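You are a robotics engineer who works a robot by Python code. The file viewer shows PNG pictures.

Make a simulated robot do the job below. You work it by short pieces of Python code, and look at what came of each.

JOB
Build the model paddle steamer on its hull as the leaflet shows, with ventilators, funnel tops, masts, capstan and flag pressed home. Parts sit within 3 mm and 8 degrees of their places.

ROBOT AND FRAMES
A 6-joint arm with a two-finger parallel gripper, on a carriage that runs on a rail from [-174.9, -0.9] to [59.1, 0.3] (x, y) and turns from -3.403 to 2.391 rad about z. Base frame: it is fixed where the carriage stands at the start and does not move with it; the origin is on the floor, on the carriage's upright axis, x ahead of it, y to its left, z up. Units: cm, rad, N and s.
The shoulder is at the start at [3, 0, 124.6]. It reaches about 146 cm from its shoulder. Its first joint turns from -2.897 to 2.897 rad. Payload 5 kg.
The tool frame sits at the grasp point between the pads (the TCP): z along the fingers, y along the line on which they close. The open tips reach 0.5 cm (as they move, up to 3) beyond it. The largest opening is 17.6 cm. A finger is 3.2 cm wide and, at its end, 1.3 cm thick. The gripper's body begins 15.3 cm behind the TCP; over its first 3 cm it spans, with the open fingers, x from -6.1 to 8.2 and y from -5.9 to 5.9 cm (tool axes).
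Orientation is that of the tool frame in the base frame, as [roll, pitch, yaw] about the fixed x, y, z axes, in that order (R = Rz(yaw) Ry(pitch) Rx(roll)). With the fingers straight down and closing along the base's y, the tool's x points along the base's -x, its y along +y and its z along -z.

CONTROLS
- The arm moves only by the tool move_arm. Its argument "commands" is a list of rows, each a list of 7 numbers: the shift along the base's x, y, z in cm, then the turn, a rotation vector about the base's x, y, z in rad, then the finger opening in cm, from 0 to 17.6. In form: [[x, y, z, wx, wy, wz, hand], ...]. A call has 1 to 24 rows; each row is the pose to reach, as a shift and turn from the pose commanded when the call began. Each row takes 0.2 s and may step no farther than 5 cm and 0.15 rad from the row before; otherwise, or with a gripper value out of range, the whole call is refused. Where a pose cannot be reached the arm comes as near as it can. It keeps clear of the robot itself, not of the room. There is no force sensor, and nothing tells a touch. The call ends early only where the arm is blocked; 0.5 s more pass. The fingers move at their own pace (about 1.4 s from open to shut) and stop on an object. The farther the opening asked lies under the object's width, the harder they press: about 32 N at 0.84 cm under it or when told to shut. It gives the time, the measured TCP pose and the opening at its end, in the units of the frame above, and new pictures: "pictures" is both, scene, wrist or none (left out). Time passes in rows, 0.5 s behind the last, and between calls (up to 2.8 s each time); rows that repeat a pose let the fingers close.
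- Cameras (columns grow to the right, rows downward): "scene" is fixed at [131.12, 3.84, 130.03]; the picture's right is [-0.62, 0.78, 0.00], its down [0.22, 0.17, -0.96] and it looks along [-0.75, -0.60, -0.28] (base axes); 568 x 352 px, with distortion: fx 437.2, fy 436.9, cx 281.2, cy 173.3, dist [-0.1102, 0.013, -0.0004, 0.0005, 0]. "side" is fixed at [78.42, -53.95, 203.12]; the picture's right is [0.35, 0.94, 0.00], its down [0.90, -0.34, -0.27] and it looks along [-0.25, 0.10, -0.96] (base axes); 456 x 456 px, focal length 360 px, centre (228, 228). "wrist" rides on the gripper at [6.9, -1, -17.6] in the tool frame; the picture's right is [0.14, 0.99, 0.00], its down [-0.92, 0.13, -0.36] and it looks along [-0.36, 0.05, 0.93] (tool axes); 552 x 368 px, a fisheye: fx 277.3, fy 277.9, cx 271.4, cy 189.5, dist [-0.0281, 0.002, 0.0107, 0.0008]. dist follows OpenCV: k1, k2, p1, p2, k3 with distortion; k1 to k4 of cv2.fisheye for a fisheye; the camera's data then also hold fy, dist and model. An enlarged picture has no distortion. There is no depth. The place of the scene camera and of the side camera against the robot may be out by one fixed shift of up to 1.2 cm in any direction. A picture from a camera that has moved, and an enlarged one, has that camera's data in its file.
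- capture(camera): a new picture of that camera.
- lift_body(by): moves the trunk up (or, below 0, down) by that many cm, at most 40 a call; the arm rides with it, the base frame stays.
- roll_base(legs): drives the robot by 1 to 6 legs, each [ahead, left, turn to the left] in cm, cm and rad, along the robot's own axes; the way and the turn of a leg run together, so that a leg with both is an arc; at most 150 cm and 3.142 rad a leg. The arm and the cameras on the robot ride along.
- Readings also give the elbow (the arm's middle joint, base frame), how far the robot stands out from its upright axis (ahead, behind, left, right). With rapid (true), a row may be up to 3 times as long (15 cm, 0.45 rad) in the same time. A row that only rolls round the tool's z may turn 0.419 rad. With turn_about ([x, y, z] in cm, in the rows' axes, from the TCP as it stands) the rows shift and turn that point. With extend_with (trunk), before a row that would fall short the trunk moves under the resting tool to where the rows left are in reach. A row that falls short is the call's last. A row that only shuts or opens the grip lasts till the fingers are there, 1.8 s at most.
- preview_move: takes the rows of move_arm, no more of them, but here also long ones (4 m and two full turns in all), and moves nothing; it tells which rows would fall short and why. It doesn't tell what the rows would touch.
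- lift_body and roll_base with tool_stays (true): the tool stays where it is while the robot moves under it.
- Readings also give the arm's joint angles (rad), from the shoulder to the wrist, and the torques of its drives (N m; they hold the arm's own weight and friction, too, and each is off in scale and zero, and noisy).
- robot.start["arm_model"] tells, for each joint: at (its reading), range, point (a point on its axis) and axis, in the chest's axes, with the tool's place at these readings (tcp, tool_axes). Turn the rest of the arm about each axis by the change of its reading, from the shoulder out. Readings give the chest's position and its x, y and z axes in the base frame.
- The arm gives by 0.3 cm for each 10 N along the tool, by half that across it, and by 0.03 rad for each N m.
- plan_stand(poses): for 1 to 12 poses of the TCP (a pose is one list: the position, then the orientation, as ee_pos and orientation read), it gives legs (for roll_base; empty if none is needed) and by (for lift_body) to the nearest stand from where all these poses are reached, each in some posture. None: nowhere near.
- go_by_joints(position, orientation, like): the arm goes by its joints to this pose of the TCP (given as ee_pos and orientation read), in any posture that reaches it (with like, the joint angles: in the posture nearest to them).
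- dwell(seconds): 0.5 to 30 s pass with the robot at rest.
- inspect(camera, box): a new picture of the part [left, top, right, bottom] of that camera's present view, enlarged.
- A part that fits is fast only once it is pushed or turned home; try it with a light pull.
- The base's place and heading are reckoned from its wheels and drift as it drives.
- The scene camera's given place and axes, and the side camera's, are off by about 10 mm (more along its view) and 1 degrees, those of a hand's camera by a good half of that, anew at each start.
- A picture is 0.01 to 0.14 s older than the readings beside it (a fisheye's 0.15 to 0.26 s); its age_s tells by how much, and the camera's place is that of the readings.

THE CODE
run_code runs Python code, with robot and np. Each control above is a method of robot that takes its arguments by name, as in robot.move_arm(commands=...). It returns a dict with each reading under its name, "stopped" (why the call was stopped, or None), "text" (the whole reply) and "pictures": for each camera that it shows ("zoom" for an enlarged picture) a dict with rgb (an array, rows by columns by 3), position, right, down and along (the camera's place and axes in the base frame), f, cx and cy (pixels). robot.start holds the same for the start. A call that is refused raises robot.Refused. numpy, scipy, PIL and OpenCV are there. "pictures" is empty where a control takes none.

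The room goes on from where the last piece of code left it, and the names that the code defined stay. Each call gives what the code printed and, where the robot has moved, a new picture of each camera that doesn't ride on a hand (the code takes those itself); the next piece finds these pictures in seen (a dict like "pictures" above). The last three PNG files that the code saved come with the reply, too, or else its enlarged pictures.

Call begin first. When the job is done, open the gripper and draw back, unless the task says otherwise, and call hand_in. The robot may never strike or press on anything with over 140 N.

Request:
begin()

```text
The code runs in /workdir/runs/start0.
t: 0.0
ee_pos: [-5.04, -64.86, 123.25]
orientation: [3.141, 0.001, 3.14]
finger_gap: 17.57
joint angles: [1.695, 0.358, 0.0, 1.927, 0.0, 0.859, -1.693]
joint torques: [-1.53, -48.41, -0.22, -14.46, 0.21, -0.97, 0.02]
elbow: [-0.28, -26.81, 183.92]
trunk travel left (down, up): [-21.3, 13.7]
robot x, y, heading: [-0.09, -0.34, -0.001]
stands out: [82.1, 198.0, 34.8, 77.0]
chest position: [-0.02, -0.01, 124.58]
chest axes: [[1.0, 0.0, 0.0], [0.0, 1.0, 0.0], [0.0, 0.0, 1.0]]
at 0 s; pictures: scene, side
```

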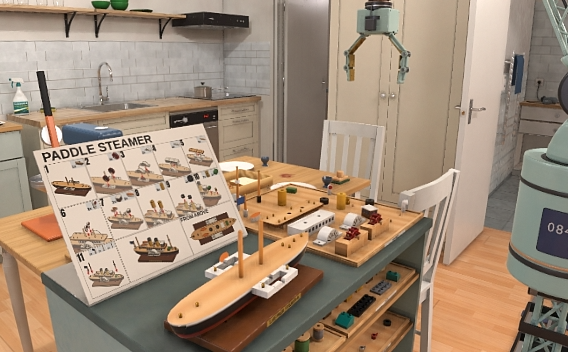

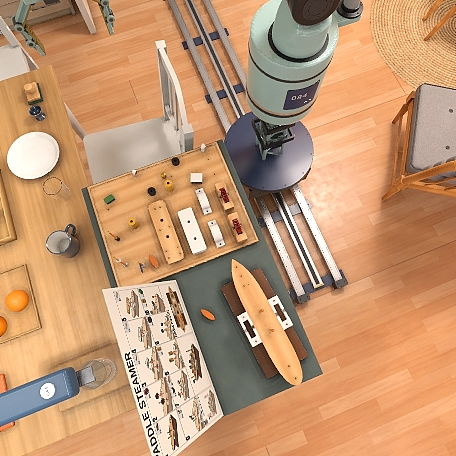

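```python
import json
print({k:(v if k!='pictures' else list(v)) for k,v in robot.start.items()})
from PIL import Image
def save(p,name,scale=1):
    im=Image.fromarray(np.asarray(p['rgb']).astype('uint8'))
    if scale!=1: im=im.resize((int(im.width*scale),int(im.height*scale)),Image.LANCZOS)
    im.save(name)
r=robot.inspect(camera='scene',box=[30,120,250,310]); print(r['text']); print({k:(v if k!='rgb' else v.shape) for k,v in r['pictures']['zoom'].items()})
save(r['pictures']['zoom'],'a.png')
r=robot.inspect(camera='side',box=[80,130,270,300]); save(r['pictures']['zoom'],'b.png')
r=robot.inspect(camera='side',box=[180,240,340,400]); save(r['pictures']['zoom'],'c.png')
```

```text
{'stopped': None, 'text': 't: 0.0\nee_pos: [-5.04, -64.86, 123.25]\norientation: [3.141, 0.001, 3.14]\nfinger_gap: 17.57\njoint angles: [1.695, 0.358, 0.0, 1.927, 0.0, 0.859, -1.693]\njoint torques: [-1.53, -48.41, -0.22, -14.46, 0.21, -0.97, 0.02]\nelbow: [-0.28, -26.81, 183.92]\ntrunk travel left (down, up): [-21.3, 13.7]\nrobot x, y, heading: [-0.09, -0.34, -0.001]\nstands out: [82.1, 198.0, 34.8, 77.0]\nchest position: [-0.02, -0.01, 124.58]\nchest axes: [[1.0, 0.0, 0.0], [0.0, 1.0, 0.0], [0.0, 0.0, 1.0]]', 't': 0.0, 'ee_pos': [-5.04, -64.86, 123.25], 'orientation': [3.141, 0.001, 3.14], 'finger_gap': 17.57, 'joint angles': [1.695, 0.358, 0.0, 1.927, 0.0, 0.859, -1.693], 'joint torques': [-1.53, -48.41, -0.22, -14.46, 0.21, -0.97, 0.02], 'elbow': [-0.28, -26.81, 183.92], 'trunk travel left (down, up)': [-21.3, 13.7], 'robot x, y, heading': [-0.09, -0.34, -0.001], 'stands out': [82.1, 198.0, 34.8, 77.0], 'chest position': [-0.02, -0.01, 124.58], 'chest axes': [[1.0, 0.0, 0.0], [0.0, 1.0, 0.0], [0.0, 0.0, 1.0]], 'pictures': ['scene', 'wrist', 'side'], 'arm_model': {'at': [1.69384, 0.35744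, 0.0, 1.92632, -0.00017, 0.858, -1.69367], 'range': [[-2.86234, 2.86234], [-1.46608, 2.05949], [0.0, 0.0], [0.03491, 2.56563], [-2.86234, 2.86234], [-2.00713, 2.00713], [-3.00197, 3.00197]], 'point': [[3.0, 0.0, -17.8], [3.0, 0.0, 0.0], [2.16, -6.77, 18.26], [-0.31, -26.74, 59.28], [-2.07, -40.96, 52.84], [-5.04, -64.98, 31.92], [-5.04, -64.98, 24.92]], 'axis': [[0.0, 0.0, -1.0], [0.9924, -0.1227, 0.0], [0.0, 0.0, 0.0], [0.9924, -0.1227, 0.0], [-0.0929, -0.7508, -0.654], [0.9924, -0.1227, -0.0001], [-0.0001, 0.0, -1.0]], 'slides': [False, False, False, False, False, False, False], 'tcp': [-5.04, -64.98, -1.38], 'tool_axes': [[-1.0, 0.0001, 0.0001], [0.0001, 1.0, 0.0], [-0.0001, 0.0, -1.0]]}}
1.76 times; it has an f, cx and cy of its own
{'position': array([131.12,   3.84, 130.03]), 'right': array([-0.6201,  0.7845,  0.    ]), 'down': array([ 0.2171,  0.1716, -0.961 ]), 'along': array([-0.7539, -0.5959, -0.2767]), 'f': 768.8, 'cx': 544.0, 'cy': 97.5, 'age_s': 0.102, 'rgb': (351, 568, 3)}
at 0 s; pictures: a.png, b.png, c.png
```

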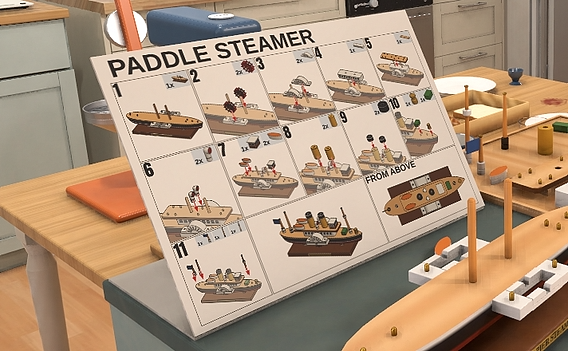

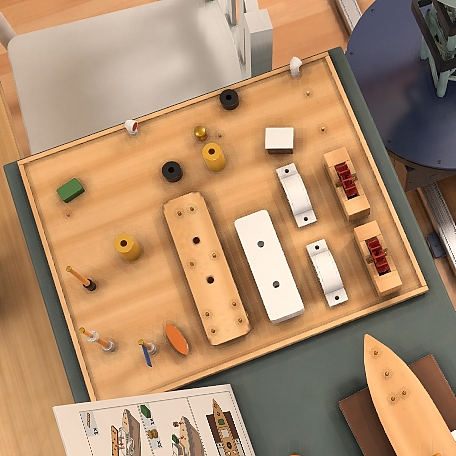

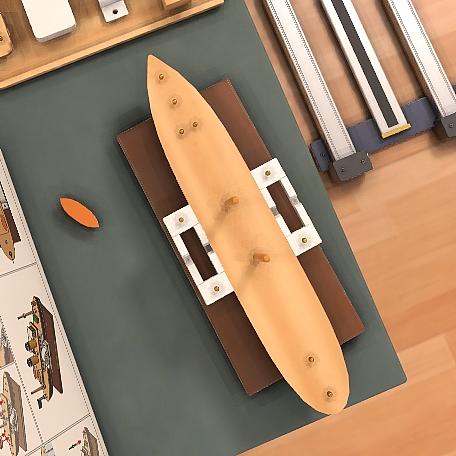

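```python
def zoom(cam,box,name,scale=1.5):
    r=robot.inspect(camera=cam,box=box); p=r['pictures']['zoom']; save(p,name,scale); return p
zoom('scene',[40,145,135,204],'a.png',2)
zoom('scene',[125,130,220,189],'b.png',2)
zoom('scene',[55,185,150,244],'c.png',2)
```

```text
at 0 s; pictures: a.png, b.png, c.png
```

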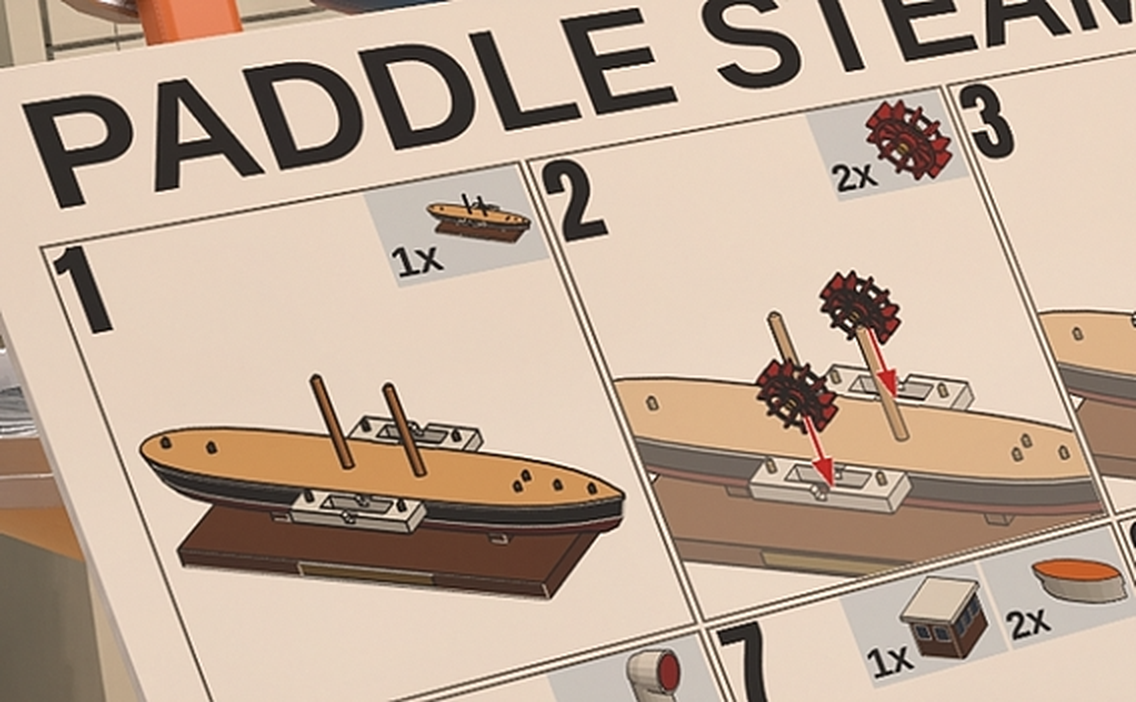

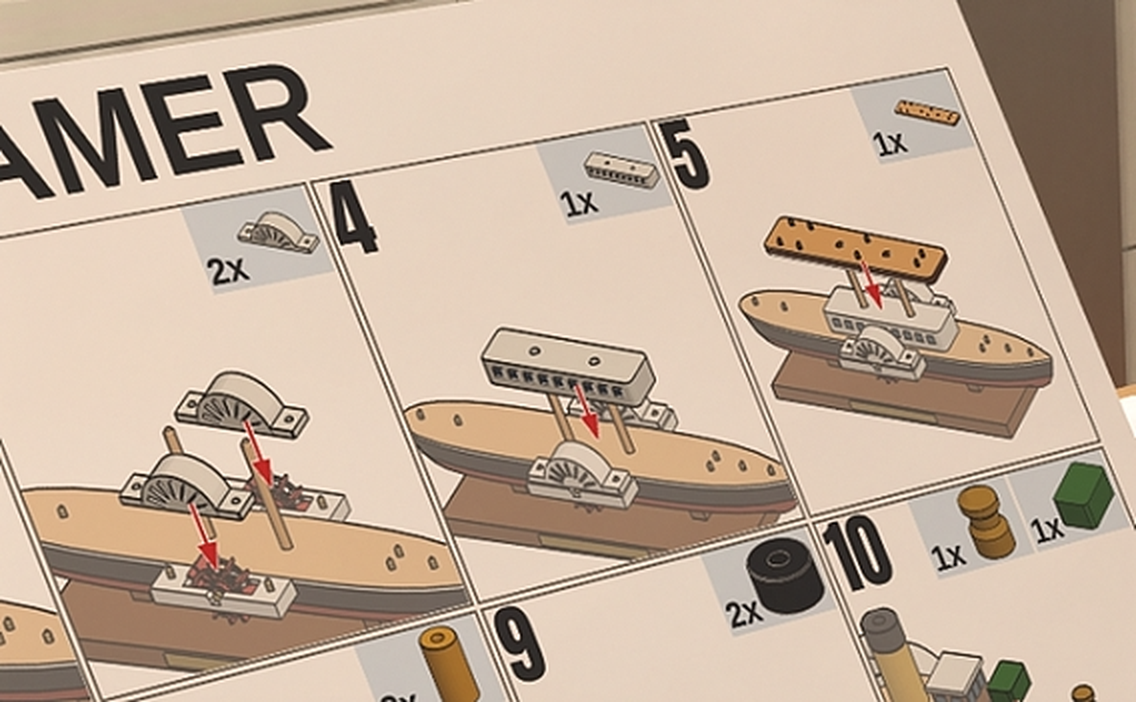

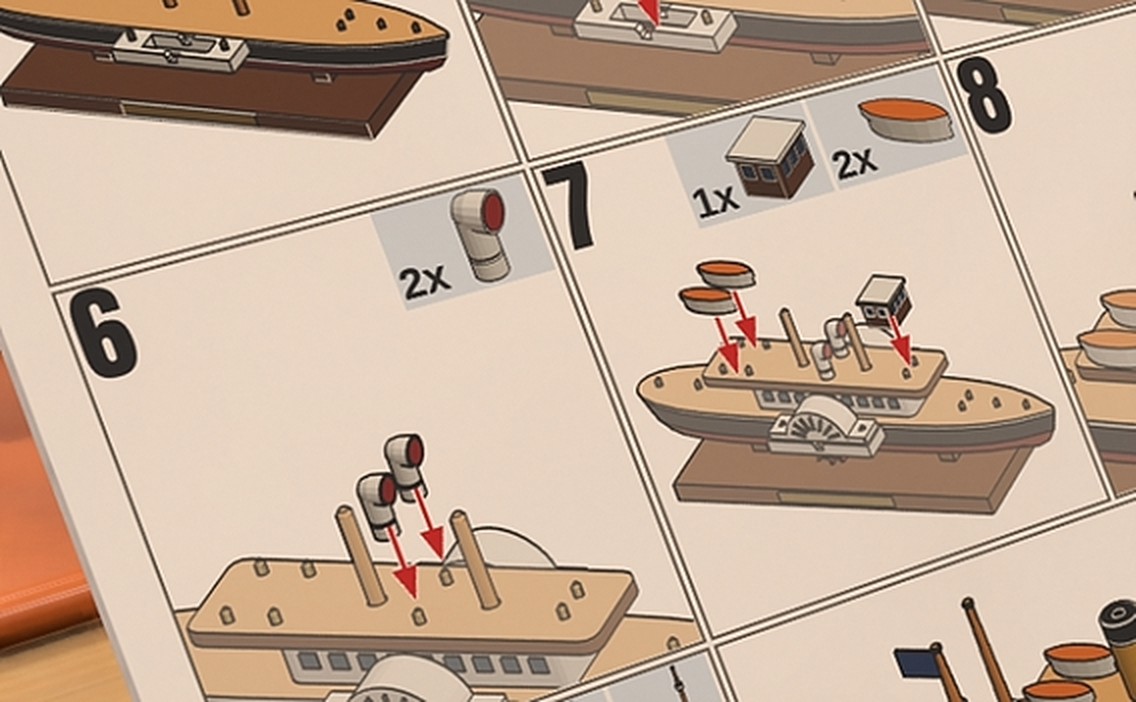

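```python
zoom('scene',[140,170,235,229],'a.png',2)
zoom('scene',[75,225,190,300],'b.png',2)
r=robot.capture(camera='wrist'); save(r['pictures']['wrist'],'c.png',1.5); print({k:(v if k!='rgb' else v.shape) for k,v in r['pictures']['wrist'].items()})
```

```text
{'position': array([-12.03, -65.99, 140.87]), 'right': array([-1.364e-01,  9.906e-01, -8.000e-04]), 'down': array([0.9234, 0.1274, 0.3621]), 'along': array([ 0.3589,  0.0487, -0.9322]), 'f': 277.3, 'cx': 271.4, 'cy': 189.5, 'fy': 277.9, 'dist': array([-0.0281,  0.002 ,  0.0107,  0.0008]), 'model': 'fisheye', 'age_s': 0.244, 'rgb': (368, 552, 3)}
at 0 s; pictures: a.png, b.png, c.png
```

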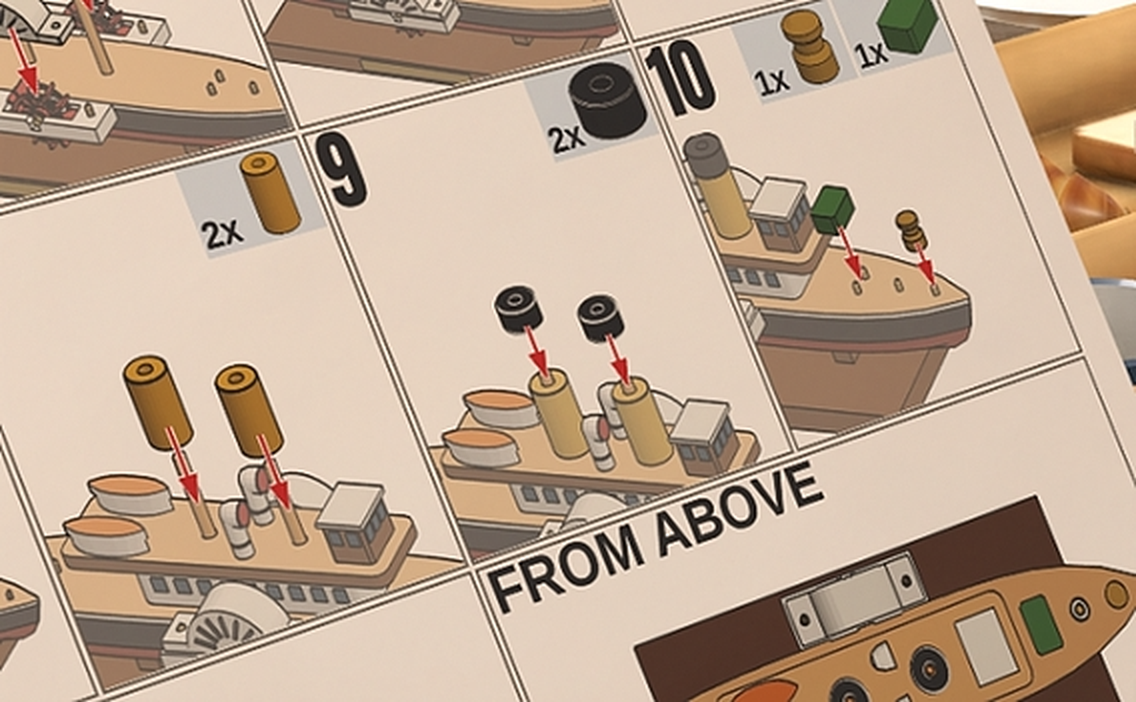

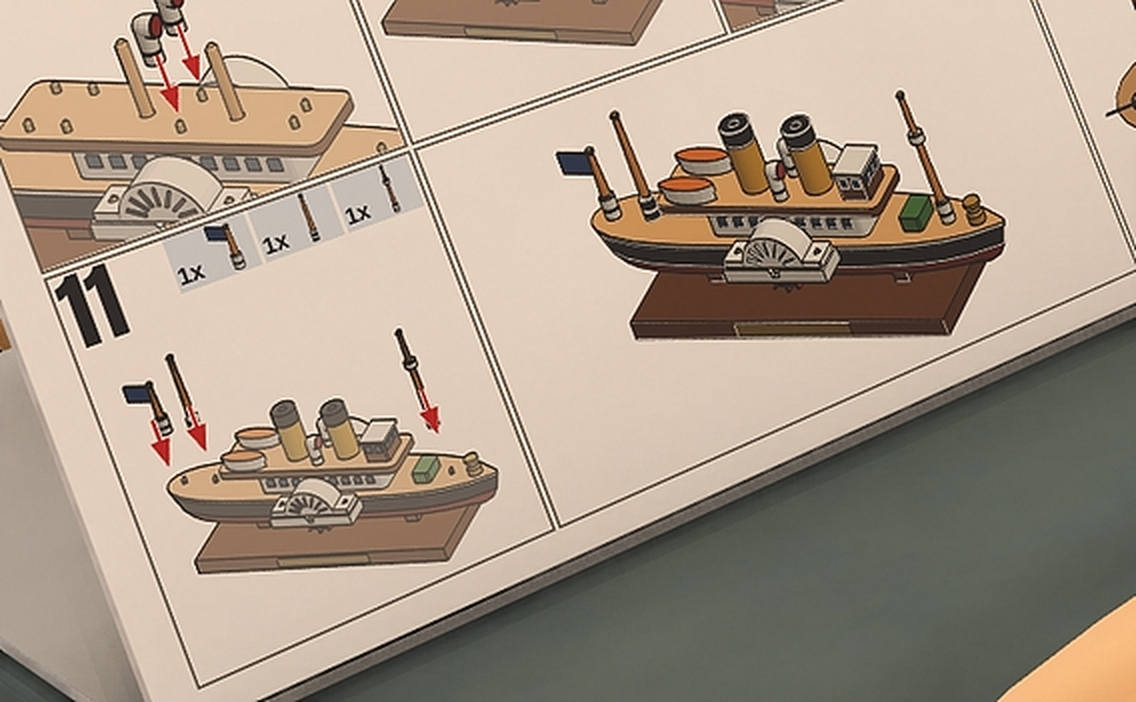

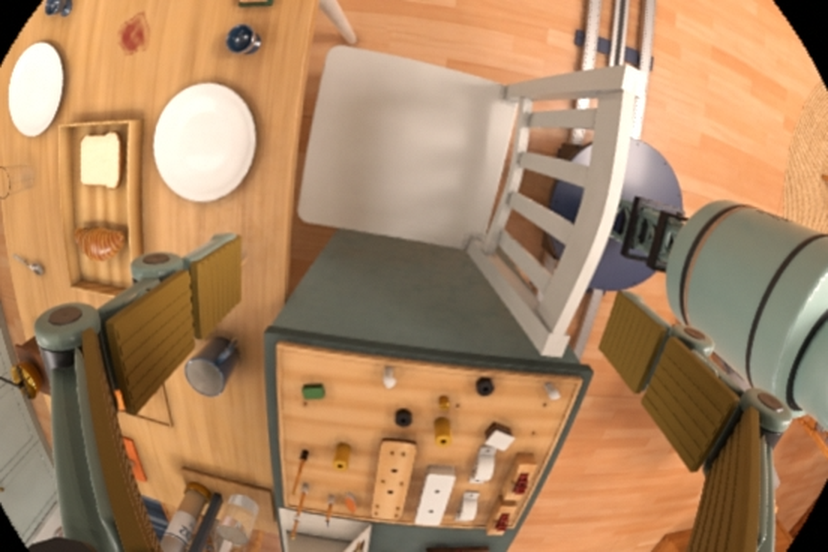

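```python
zoom('scene',[175,200,250,255],'a.png',2)
zoom('scene',[225,160,330,235],'b.png',2)
zoom('scene',[305,185,425,270],'c.png',2)
```

```text
at 0 s; pictures: a.png, b.png, c.png
```

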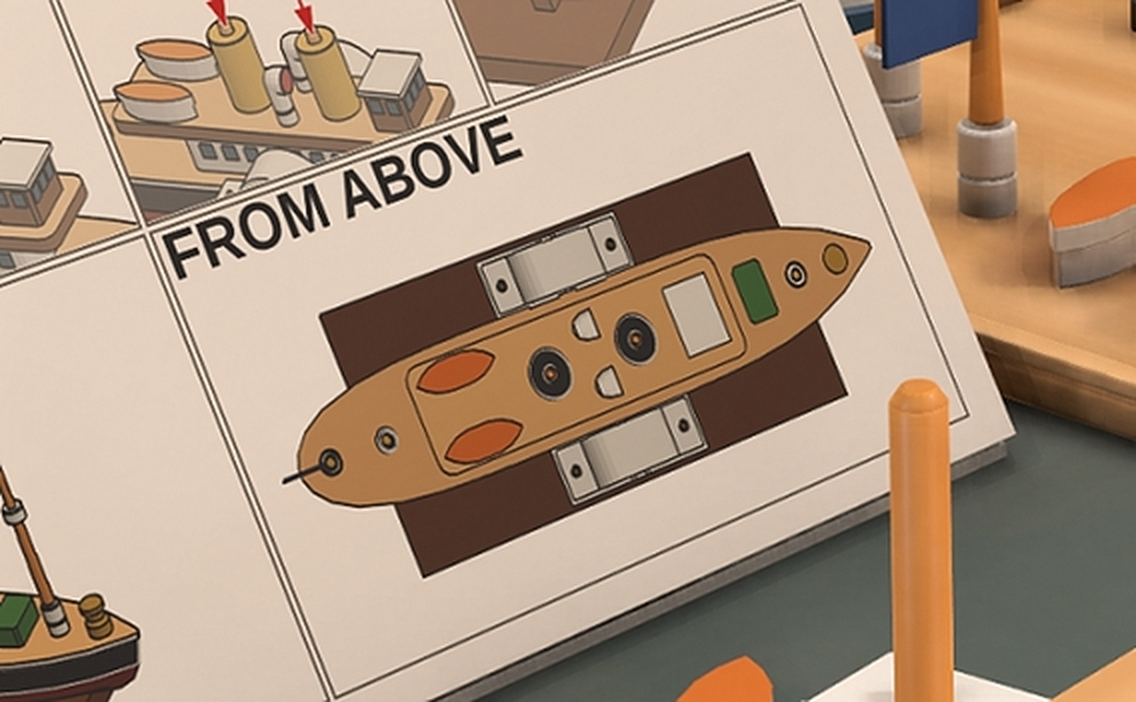

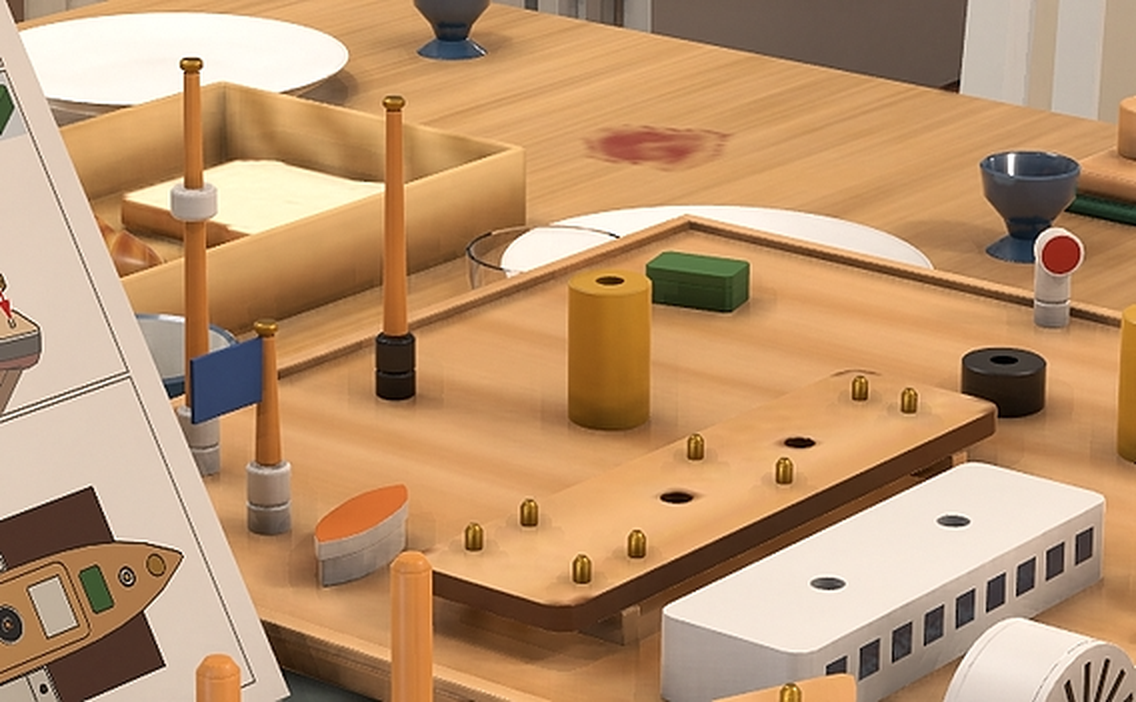

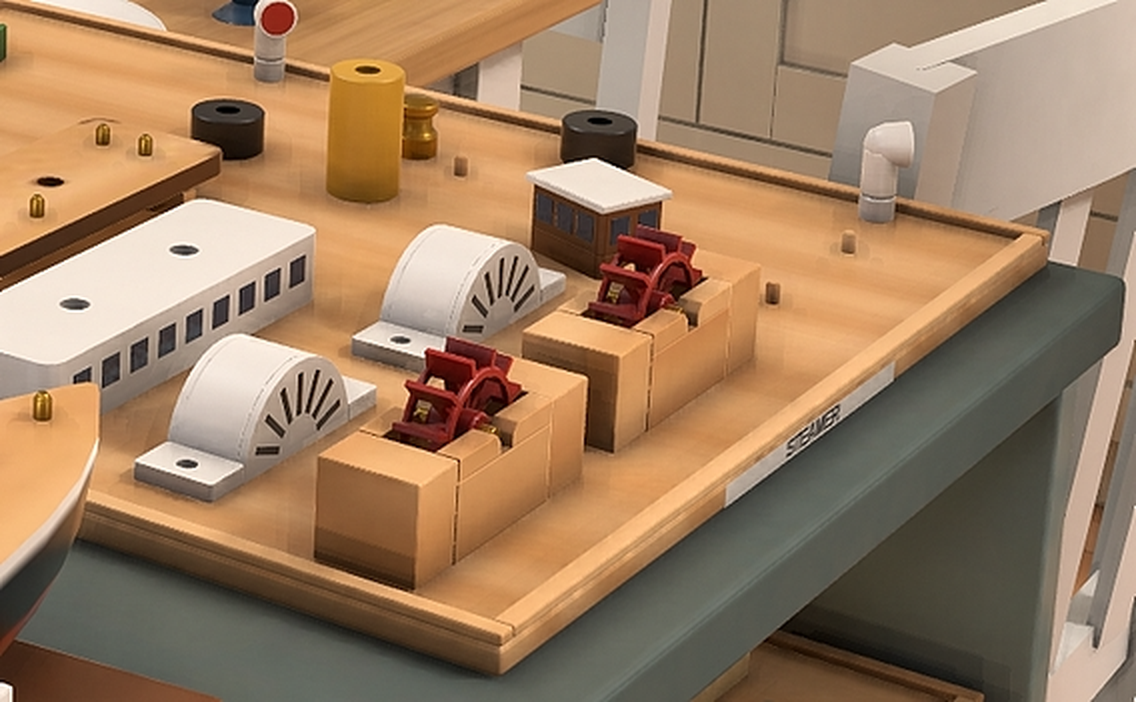

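```python
zoom('side',[90,200,170,280],'a.png',2)
zoom('side',[170,170,260,260],'b.png',2)
zoom('side',[120,140,220,210],'c.png',2)
```

```text
at 0 s; pictures: a.png, b.png, c.png
```

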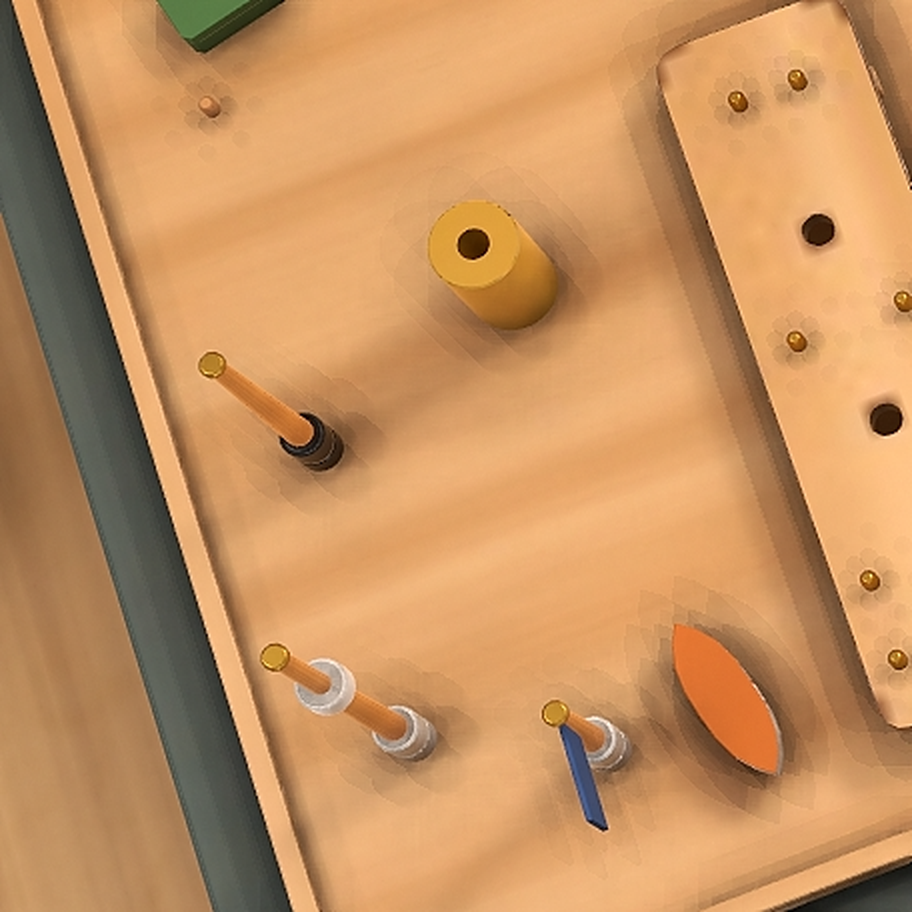

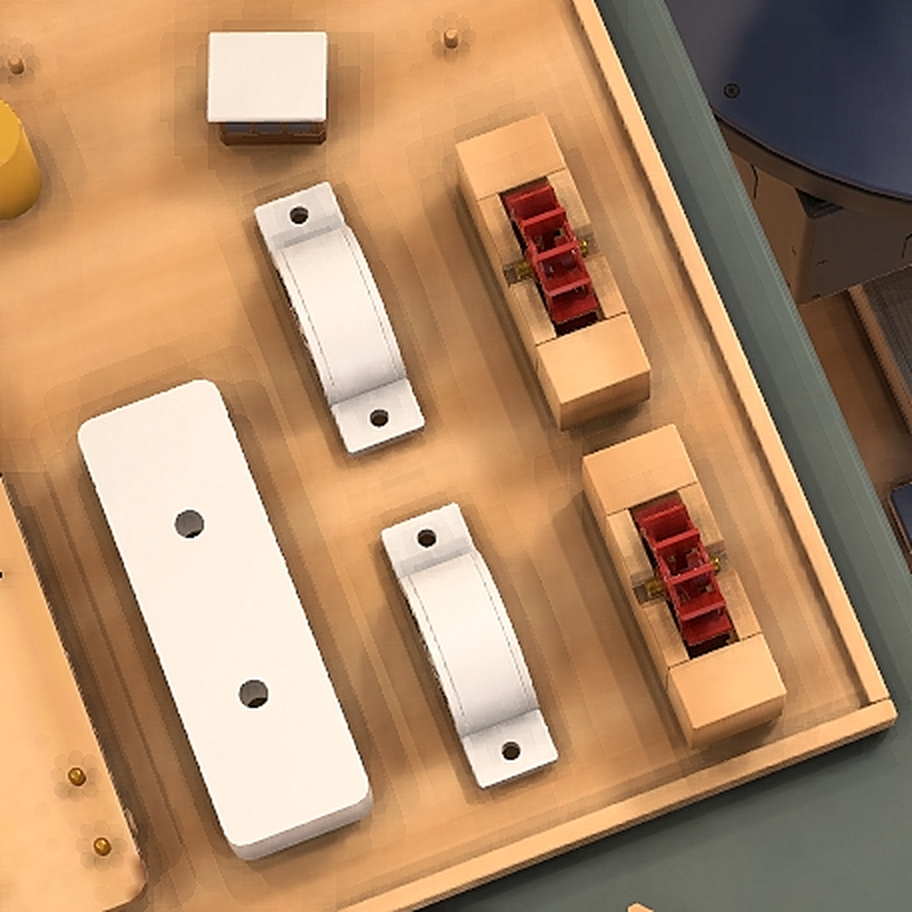

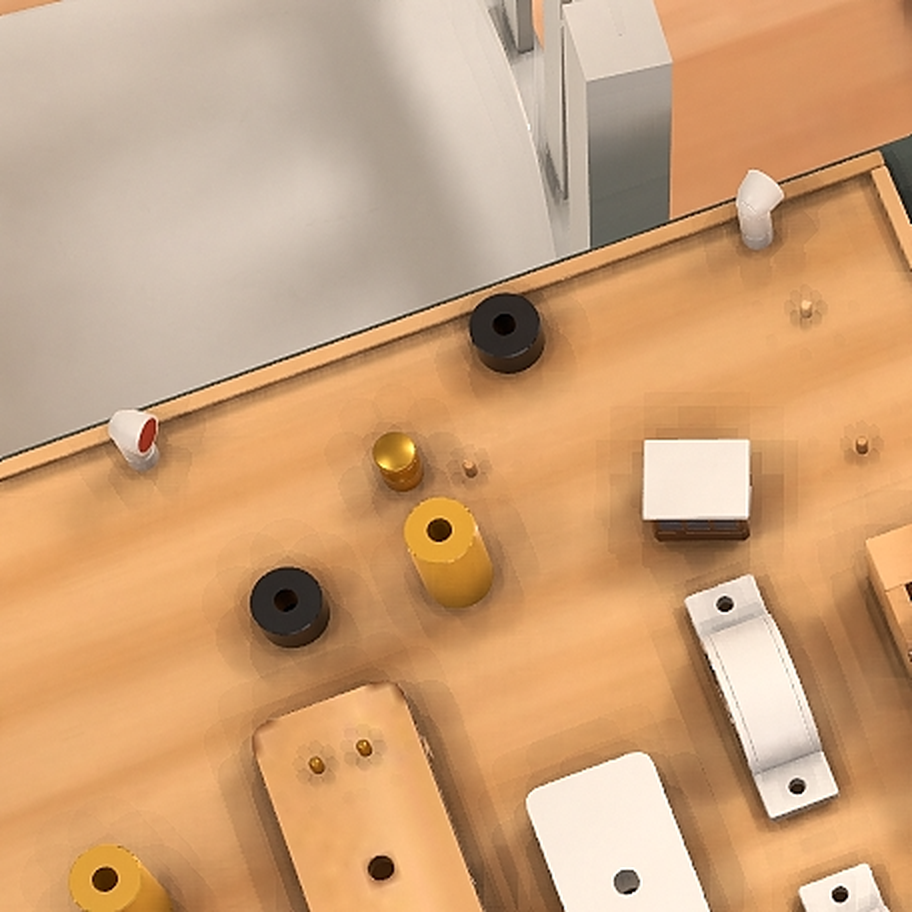

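```python
import time, cv2
from scipy.spatial.transform import Rotation as Rot
from scipy.optimize import least_squares
def ray(p,u,v):
    fx=p['f']; fy=p.get('fy',fx)
    if 'dist' in p and p.get('dist') is not None:
        K=np.array([[fx,0,p['cx']],[0,fy,p['cy']],[0,0,1.]])
        pt=np.array([[[u,v]]],float)
        if p.get('model')=='fisheye': x,y=cv2.fisheye.undistortPoints(pt,K,np.array(p['dist'],float))[0,0]
        else: x,y=cv2.undistortPoints(pt,K,np.array(p['dist'],float))[0,0]
    else: x=(u-p['cx'])/fx; y=(v-p['cy'])/fy
    d=x*np.array(p['right'])+y*np.array(p['down'])+np.array(p['along'])
    return np.array(p['position'],float), d/np.linalg.norm(d)
def tri(rays):
    A=np.zeros((3,3)); b=np.zeros(3)
    for o,d in rays:
        M=np.eye(3)-np.outer(d,d); A+=M; b+=M@o
    X=np.linalg.solve(A,b)
    return X,[round(float(np.linalg.norm(np.cross(X-o,d))),3) for o,d in rays]
def onz(p,u,v,z):
    o,d=ray(p,u,v); return o+d*(z-o[2])/d[2]
S=robot.start['pictures']['scene']; D=robot.start['pictures']['side']
print({k:v for k,v in S.items() if k!='rgb'}); print({k:v for k,v in D.items() if k!='rgb'})
ph=zoom('scene',[160,215,330,330],'a.png',2)
pd=zoom('side',[200,250,330,390],'b.png',2)
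print({k:v for k,v in ph.items() if k!='rgb'}, ph['rgb'].shape); print({k:v for k,v in pd.items() if k!='rgb'}, pd['rgb'].shape)
```

```text
{'position': array([131.12,   3.84, 130.03]), 'right': array([-0.6201,  0.7845,  0.    ]), 'down': array([ 0.2171,  0.1716, -0.961 ]), 'along': array([-0.7539, -0.5959, -0.2767]), 'f': 437.2, 'cx': 281.2, 'cy': 173.3, 'fy': 436.9, 'dist': array([-0.1102,  0.013 , -0.0004,  0.0005,  0.    ]), 'model': 'radial', 'age_s': 0.102}
{'position': array([ 78.42, -53.95, 203.12]), 'right': array([0.3544, 0.9351, 0.    ]), 'down': array([ 0.9002, -0.3412, -0.2705]), 'along': array([-0.253 ,  0.0959, -0.9627]), 'f': 360.2, 'cx': 228.0, 'cy': 228.0, 'age_s': 0.111}
{'position': array([131.12,   3.84, 130.03]), 'right': array([-0.6201,  0.7845,  0.    ]), 'down': array([ 0.2171,  0.1716, -0.961 ]), 'along': array([-0.7539, -0.5959, -0.2767]), 'f': 1292.0, 'cx': 394.1, 'cy': -123.7, 'age_s': 0.102} (351, 568, 3)
{'position': array([ 78.42, -53.95, 203.12]), 'right': array([0.3544, 0.9351, 0.    ]), 'down': array([ 0.9002, -0.3412, -0.2705]), 'along': array([-0.253 ,  0.0959, -0.9627]), 'f': 1173.1, 'cx': 107.5, 'cy': -71.7, 'age_s': 0.111} (456, 456, 3)
at 0 s; pictures: a.png, b.png
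```

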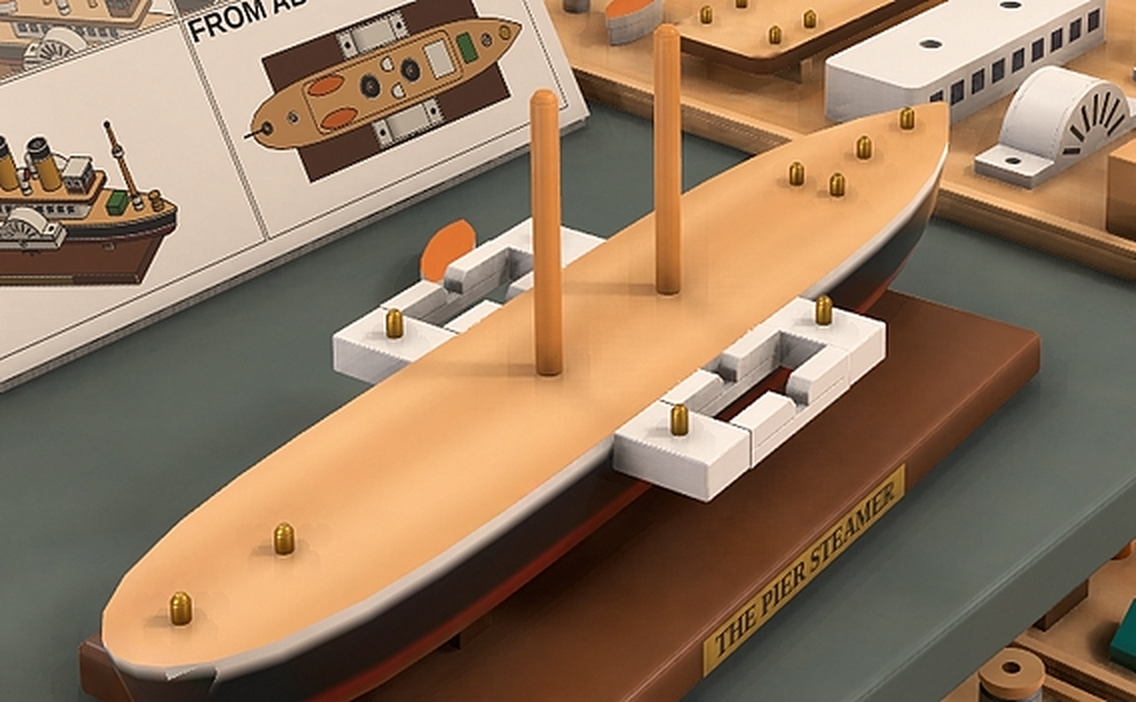

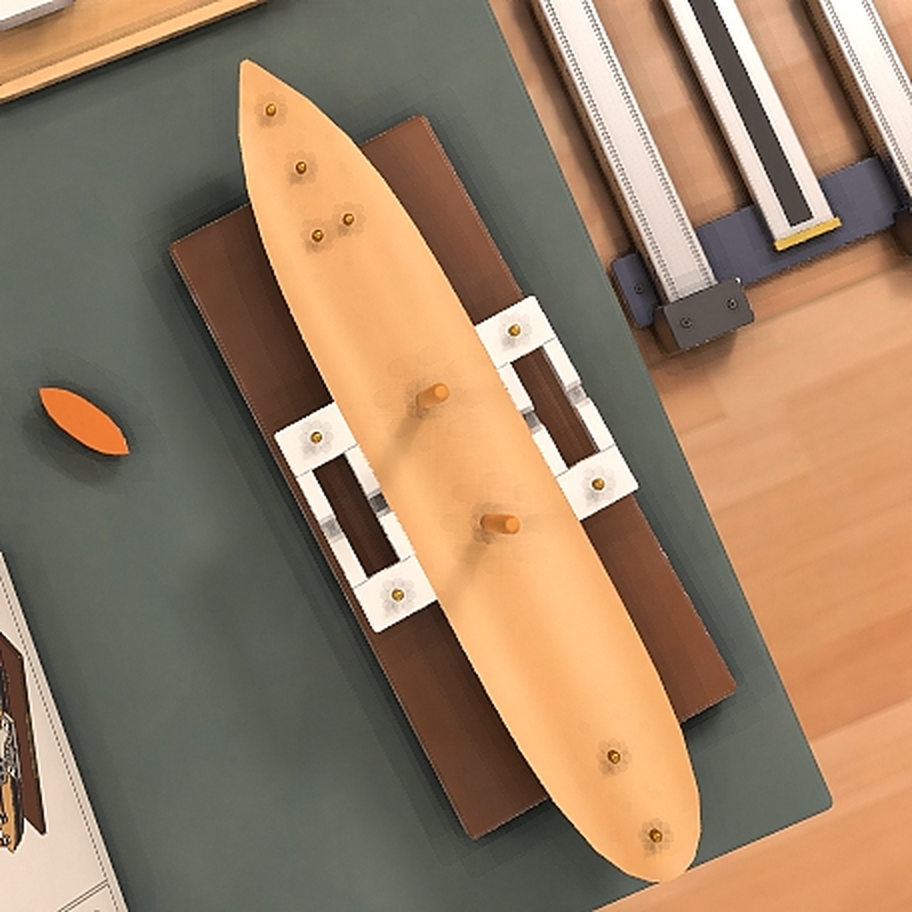

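```python
prs={'cap':((907,110),(270,109)),'fm':((864,138),(301,167)),'h1':((796,165),(317,235)),'h2':((837,176),(349,218)),
'postF':((667,27),(439,392)),'postA':((544,92),(510,524)),'sF':((823,299),(515,329)),'sA':((679,407),(599,483)),'pA':((394,312),(398,595)),'mm':((284,526),(614,757)),'fl':((181,595),(656,835)),'boat':((447,250),(84,421)), 'base':((1040,332),(423,115))}
for k,(a,b) in prs.items():
    X,e=tri([ray(ph,a[0]/2,a[1]/2),ray(pd,b[0]/2,b[1]/2)]); print(k,X.round(2),e)
for k,(a,b) in {'traycorner':((358,266),(258,241)),'green':((289,186),(109,199)),'vent2':((404,201),(203,146)),'mm':((259,169),(108,233))}.items():
    X,e=tri([ray(S,*a),ray(D,*b)]); print(k,X.round(2),e)
```

```text
cap [ 62.08 -45.08  92.56] [0.223, 0.223]
fm [ 65.18 -44.7   92.69] [0.202, 0.202]
h1 [ 68.41 -45.15  92.73] [0.191, 0.191]
h2 [ 68.24 -43.5   92.75] [0.236, 0.236]
postF [ 77.12 -43.32 100.93] [0.098, 0.098]
postA [ 83.16 -42.59 101.1 ] [0.097, 0.097]
sF [ 75.74 -38.28  93.08] [0.267, 0.267]
sA [ 83.4  -37.38  93.29] [0.245, 0.245]
pA [ 84.57 -47.58  93.24] [0.105, 0.105]
mm [ 94.22 -41.28  93.46] [0.127, 0.127]
fl [ 97.79 -40.85  93.54] [0.139, 0.139]
boat [ 72.14 -58.37  86.89] [0.111, 0.111]
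base [ 64.34 -37.73  87.29] [0.329, 0.329]
traycorner [ 55.52 -34.7   85.59] [0.311, 0.311]
green [ 24.16 -77.06  87.22] [0.352, 0.352]
vent2 [ 17.32 -40.62  88.3 ] [0.599, 0.599]
mm [ 38.34 -78.21  95.7 ] [0.321, 0.321]
at 0 s; pictures: none, as the robot has not moved
```

```python
for k,(a,b) in {'chairpost':((405,193),(188,127)),'leafTL':((34,151),(152,456)),'leafTR':((203,124),(103,289)),'leafBR':((247,234),(176,280)),'leafBL':((88,305),(223,415)),'fmast':((243,166),(114,257))}.items():
    X,e=tri([ray(S,*a),ray(D,*b)]); print(k,X.round(2),e)
for P in [[98,-41,96],[98,-41,112],[17,-40,89],[45,-38,90],[24,-77,88],[50,-80,100],[80,-43,112]]:
    for yaw in [np.pi,np.pi/2,-np.pi/2,0]:
        r=robot.plan_stand(poses=[P+[np.pi,0,yaw]]); print(P,round(yaw,2),r['text'].replace('\n',' | '))
```

```text
chairpost [  8.41 -43.52  87.92] [1.131, 1.131]
leafTL [ 98.71 -79.89 111.95] [0.888, 0.888]
leafTR [ 57.88 -79.73 111.56] [0.336, 0.336]
leafBR [ 58.13 -64.43  85.71] [0.176, 0.176]
leafBL [100.67 -63.98  86.57] [0.14, 0.14]
fmast [ 46.68 -77.51  98.47] [0.886, 0.886]
[98, -41, 96] 3.14 legs: [[15.19, 0.08, 0.0]] | by: 0.0
[98, -41, 96] 1.57 legs: [[15.19, 0.08, 0.0]] | by: 0.0
[98, -41, 96] -1.57 legs: [[15.19, 0.08, 0.0]] | by: 0.0
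[98, -41, 96] 0 legs: [[15.19, 0.08, 0.0]] | by: 0.0
[98, -41, 112] 3.14 legs: [[22.02, 0.11, 0.0]] | by: 0.0
[98, -41, 112] 1.57 legs: [[22.02, 0.11, 0.0]] | by: 0.0
[98, -41, 112] -1.57 legs: [[22.02, 0.11, 0.0]] | by: 0.0
[98, -41, 112] 0 legs: [[22.02, 0.11, 0.0]] | by: 0.0
[17, -40, 89] 3.14 legs: [] | by: 10.0
[17, -40, 89] 1.57 legs: [] | by: 10.0
[17, -40, 89] -1.57 legs: [] | by: 10.0
[17, -40, 89] 0 legs: [] | by: 10.0
[45, -38, 90] 3.14 legs: [] | by: 0.0
[45, -38, 90] 1.57 legs: [] | by: 0.0
[45, -38, 90] -1.57 legs: [] | by: 0.0
[45, -38, 90] 0 legs: [] | by: 0.0
[24, -77, 88] 3.14 legs: [] | by: 0.0
[24, -77, 88] 1.57 legs: [] | by: 0.0
[24, -77, 88] -1.57 legs: [] | by: 0.0
[24, -77, 88] 0 legs: [] | by: 0.0
[50, -80, 100] 3.14 legs: [[6.98, 0.03, 0.0]] | by: 0.0
[50, -80, 100] 1.57 legs: [[6.98, 0.03, 0.0]] | by: 0.0
[50, -80, 100] -1.57 legs: [[6.98, 0.03, 0.0]] | by: 0.0
[50, -80, 100] 0 legs: [[6.98, 0.03, 0.0]] | by: 0.0
[80, -43, 112] 3.14 legs: [] | by: 0.0
[80, -43, 112] 1.57 legs: [] | by: 0.0
[80, -43, 112] -1.57 legs: [] | by: 0.0
[80, -43, 112] 0 legs: [] | by: 0.0
at 0 s; pictures: scene, side
```

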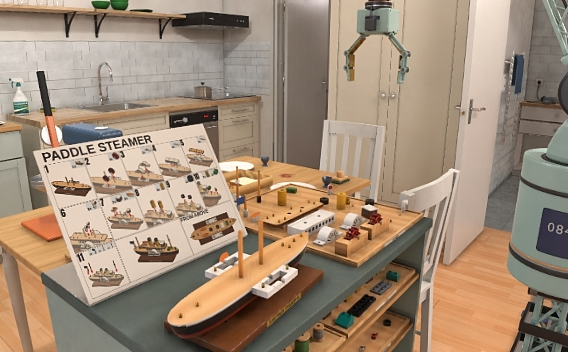

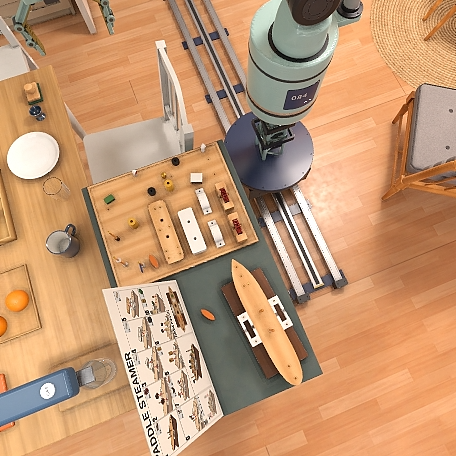

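```python
AM=robot.start['arm_model']
def fk(q):
    R=np.eye(3); t=np.zeros(3); pts=[]
    for i in range(7):
        a=np.array(AM['axis'][i]); p=np.array(AM['point'][i])
        pts.append(R@p+t)
        if np.linalg.norm(a)<.5: continue
        Ri=Rot.from_rotvec(a/np.linalg.norm(a)*(q[i]-AM['at'][i])).as_matrix()
        t=t+R@(p-Ri@p); R=R@Ri
    return R@np.array(AM['tcp'])+t, R@np.array(AM['tool_axes']).T, pts
def ik(P,Rm,chest,q0=None):
    if q0 is None: q0=np.array(AM['at'])
    idx=[0,1,3,4,5,6]
    def f(x):
        q=np.zeros(7); q[idx]=x; p,R,_=fk(q)
        return np.r_[(p+chest-P),30*Rot.from_matrix(R@Rm.T).as_rotvec()]
    s=least_squares(f,np.array(q0)[idx]); q=np.zeros(7); q[idx]=s.x
    return q,np.linalg.norm(s.fun)
def Rdown(yaw): return Rot.from_euler('xyz',[np.pi,0,yaw]).as_matrix()
for cx,cz in [(0,124.6),(10,124.6),(15,130),(20,130),(10,135)]:
    print('chest',cx,cz)
    for P in [[98,-41,96],[98,-41,112],[17,-40,89],[17,-40,110],[45,-38,90],[24,-77,88],[50,-80,100],[80,-43,112]]:
        q,e=ik(np.array(P),Rdown(np.pi),np.array([cx,0,cz])); print('  ',P,q.round(2),round(e,2))
r=robot.preview_move(commands=[[103,24,-10,0,0,0,17.6],[103,24,-27,0,0,0,17.6]]); print(r['text'])
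r=robot.preview_move(commands=[[22,25,-10,0,0,0,17.6],[22,25,-34,0,0,0,17.6]]); print(r['text'])
```

```text
chest 0 124.6
   [98, -41, 96] [ 0.41  1.12  0.    0.97 -0.    1.05 -0.41] 0.0
   [98, -41, 112] [ 0.41  1.01  0.    0.88 -0.    1.26 -0.41] 0.0
   [17, -40, 89] [ 1.23  0.75  0.    2.6  -0.   -0.2  -1.23] 0.0
   [17, -40, 110] [ 1.23  0.27  0.    2.52  0.    0.35 -1.23] 0.0
   [45, -38, 90] [ 0.74  0.74  0.    2.29  0.    0.11 -0.74] 0.0
   [24, -77, 88] [ 1.3   0.91  0.    1.75  0.    0.48 -1.3 ] 0.0
   [50, -80, 100] [ 1.04  0.92  0.    1.37 -0.    0.86 -1.04] 0.0
   [80, -43, 112] [ 0.51  0.75  0.    1.45 -0.    0.94 -0.51] 0.0
chest 10 124.6
   [98, -41, 96] [ 0.45  0.98  0.    1.33 -0.    0.84 -0.45] 0.0
   [98, -41, 112] [ 0.45  0.84  0.    1.25 -0.    1.05 -0.45] 0.0
   [17, -40, 89] [ 1.47  0.75  0.    2.64 -0.   -0.25 -1.47] 0.0
   [17, -40, 110] [ 1.47  0.25  0.    2.56  0.    0.33 -1.47] 0.0
   [45, -38, 90] [ 0.87  0.72  0.    2.44 -0.   -0.02 -0.87] 0.0
   [24, -77, 88] [ 1.43  0.89  0.    1.8   0.    0.45 -1.43] 0.0
   [50, -80, 100] [ 1.14  0.86  0.    1.51 -0.    0.77 -1.14] 0.0
   [80, -43, 112] [ 0.57  0.64  0.    1.69 -0.    0.82 -0.57] 0.0
chest 15 130
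   [98, -41, 96] [ 0.47  0.98  0.    1.47 -0.    0.69 -0.47] 0.0
   [98, -41, 112] [ 0.47  0.82  0.    1.43 -0.    0.89 -0.47] 0.0
   [17, -40, 89] [ 1.6   0.88  0.    2.63 -0.   -0.38 -1.6 ] 0.0
   [17, -40, 110] [ 1.6   0.37  0.    2.6   0.    0.17 -1.6 ] 0.0
   [45, -38, 90] [ 0.95  0.83  0.    2.5  -0.   -0.19 -0.95] 0.0
   [24, -77, 88] [ 1.49  0.96  0.    1.81  0.    0.37 -1.49] 0.0
   [50, -80, 100] [ 1.19  0.89  0.    1.58 -0.    0.67 -1.19] 0.0
   [80, -43, 112] [ 0.61  0.64  0.    1.82 -0.    0.67 -0.61] 0.0
chest 20 130
   [98, -41, 96] [ 0.5   0.93  0.    1.6  -0.    0.61 -0.5 ] 0.0
   [98, -41, 112] [ 0.5   0.76  0.    1.56 -0.    0.82 -0.5 ] 0.0
   [17, -40, 89] [ 1.72  0.88  0.    2.62 -0.   -0.36 -1.72] 0.0
   [17, -40, 110] [ 1.72  0.37  0.    2.59  0.    0.17 -1.72] 0.0
   [45, -38, 90] [ 1.05  0.84  0.    2.56 -0.   -0.25 -1.05] 0.0
   [24, -77, 88] [ 1.56  0.96  0.    1.81  0.    0.37 -1.56] 0.0
   [50, -80, 100] [ 1.25  0.87  0.    1.63 -0.    0.64 -1.25] 0.0
   [80, -43, 112] [ 0.65  0.6   0.    1.92 -0.    0.62 -0.65] 0.0
chest 10 135
   [98, -41, 96] [ 0.45  1.09  0.    1.32 -0.    0.73 -0.45] 0.0
   [98, -41, 112] [ 0.45  0.92  0.    1.31 -0.    0.91 -0.45] 0.0
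   [17, -40, 89] [ 1.47  1.    0.    2.6  -0.   -0.46 -1.47] 0.0
   [17, -40, 110] [ 1.47  0.49  0.    2.63  0.    0.03 -1.47] 0.0
   [45, -38, 90] [ 0.87  0.93  0.    2.42 -0.   -0.2  -0.87] 0.0
   [24, -77, 88] [ 1.43  1.04  0.    1.77  0.    0.33 -1.43] 0.0
   [50, -80, 100] [ 1.14  0.97  0.    1.52 -0.    0.65 -1.14] 0.0
   [80, -43, 112] [ 0.57  0.74  0.    1.74 -0.    0.66 -0.57] 0.0
every row is in reach
would fall short: row 2 (row 2: joint 3 at its end (1 is at the shoulder); short by 13.2 cm and 0.0 rad; the last pose is in reach with the trunk moved by 10.0 cm; with extend_with the robot looks for a place from which the rows are in reach)
at 0 s; pictures: scene, side
```

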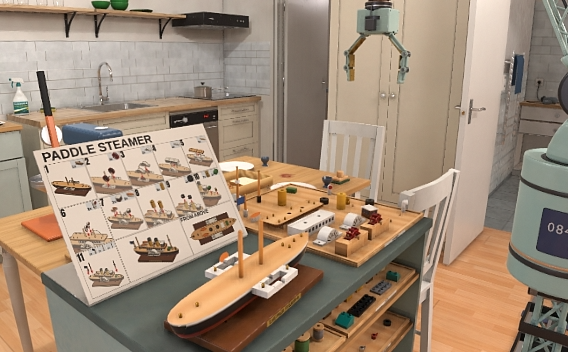

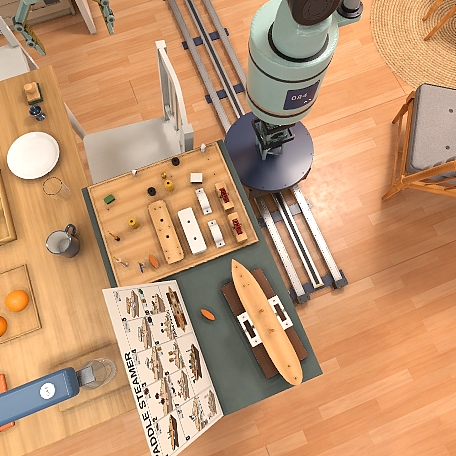

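```python
ST={'p':np.array([-5.04,-64.98,123.22]),'R':Rdown(np.pi),'g':17.6,'last':None}
def meas(r): return np.array(r['ee_pos']),Rot.from_euler('xyz',r['orientation']).as_matrix()
def report(r,tag=''):
    p,R=meas(r); e=Rot.from_matrix(R@ST['R'].T).as_rotvec()
    print(tag,'t',r['t'],'pos',p,'err',(p-ST['p']).round(2),'rot',(e*1000).round(0),'gap',r['finger_gap'],'stop',r['stopped'])
def goto(P=None,R=None,g=None,v=3.0,w=0.1,hold=1,quiet=False,ease=True):
    """straight move; v cm per row, w rad per row"""
    P=ST['p'].copy() if P is None else np.array(P,float); R=ST['R'] if R is None else R
    g=ST['g'] if g is None else g
    p0,R0=ST['p'].copy(),ST['R'].copy()
    rv=Rot.from_matrix(R@R0.T).as_rotvec()
    n=max(np.linalg.norm(P-p0)/v,np.linalg.norm(rv)/w)
    if ease and n>2:
        n=int(np.ceil(n))+2; st=np.ones(n); st[0]=st[-1]=.33; st[1]=st[-2]=.67; s=np.cumsum(st)/st.sum()
    else:
        n=max(1,int(np.ceil(n))); s=np.arange(1,n+1)/n
    s=list(s)+[1.0]*hold
    for i in range(0,len(s),24):
        rows=[]
        for a in s[i:i+24]:
            p=p0+a*(P-p0); Ra=Rot.from_rotvec(a*rv).as_matrix()@R0
            rows.append([float(x) for x in np.r_[p-ST['p'],Rot.from_matrix(Ra@ST['R'].T).as_rotvec(),g]])
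        r=robot.move_arm(commands=rows,pictures='none')
        ST['p'],ST['R'],ST['g'],ST['last']=p,Ra,g,r
        if r['stopped']:
            report(r,'STOPPED'); print(r['text']); raise RuntimeError('stopped')
    if not quiet: report(r)
    return r
def wcap():
    return robot.capture(camera='wrist')['pictures']['wrist']
r=goto([30,-58,120]); print(r['text'])
p=wcap(); save(p,'a.png',2)
z=zoom('wrist',[200,120,384,243],'b.png',2); print({k:v for k,v in z.items() if k!='rgb'}, z['rgb'].shape)
```

```text
t 3.5 pos [ 30.01 -57.98 120.15] err [0.01 0.02 0.15] rot [ 1.  1. -2.] gap 17.57 stop None
t: 3.5
ee_pos: [30.01, -57.98, 120.15]
orientation: [3.141, -0.001, 3.14]
finger_gap: 17.57
joint angles: [1.134, 0.37, 0.0, 1.99, -0.002, 0.782, -1.133]
joint torques: [-0.88, -48.34, 0.46, -14.36, 0.33, -0.9, 0.09]
elbow: [14.93, -24.76, 183.66]
joints allow a turn about the tool's z of: [4.014, -1.745]
trunk travel left (down, up): [-21.3, 13.7]
robot x, y, heading: [-0.09, -0.34, -0.001]
stands out: [82.2, 198.0, 34.8, 70.0]
chest position: [-0.03, 0.0, 124.58]
chest axes: [[1.0, 0.0, 0.0], [0.0, 1.0, -0.0001], [0.0, 0.0001, 1.0]]
{'position': array([ 22.99, -58.91, 137.67]), 'right': array([-1.378e-01,  9.905e-01,  5.000e-04]), 'down': array([0.9236, 0.1283, 0.3614]), 'along': array([ 0.3579,  0.0502, -0.9324]), 'f': 773.6, 'cx': 209.0, 'cy': 301.0, 'age_s': 0.242} (552, 552, 3)
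at 3 s; pictures: scene, side, a.png, b.png
```

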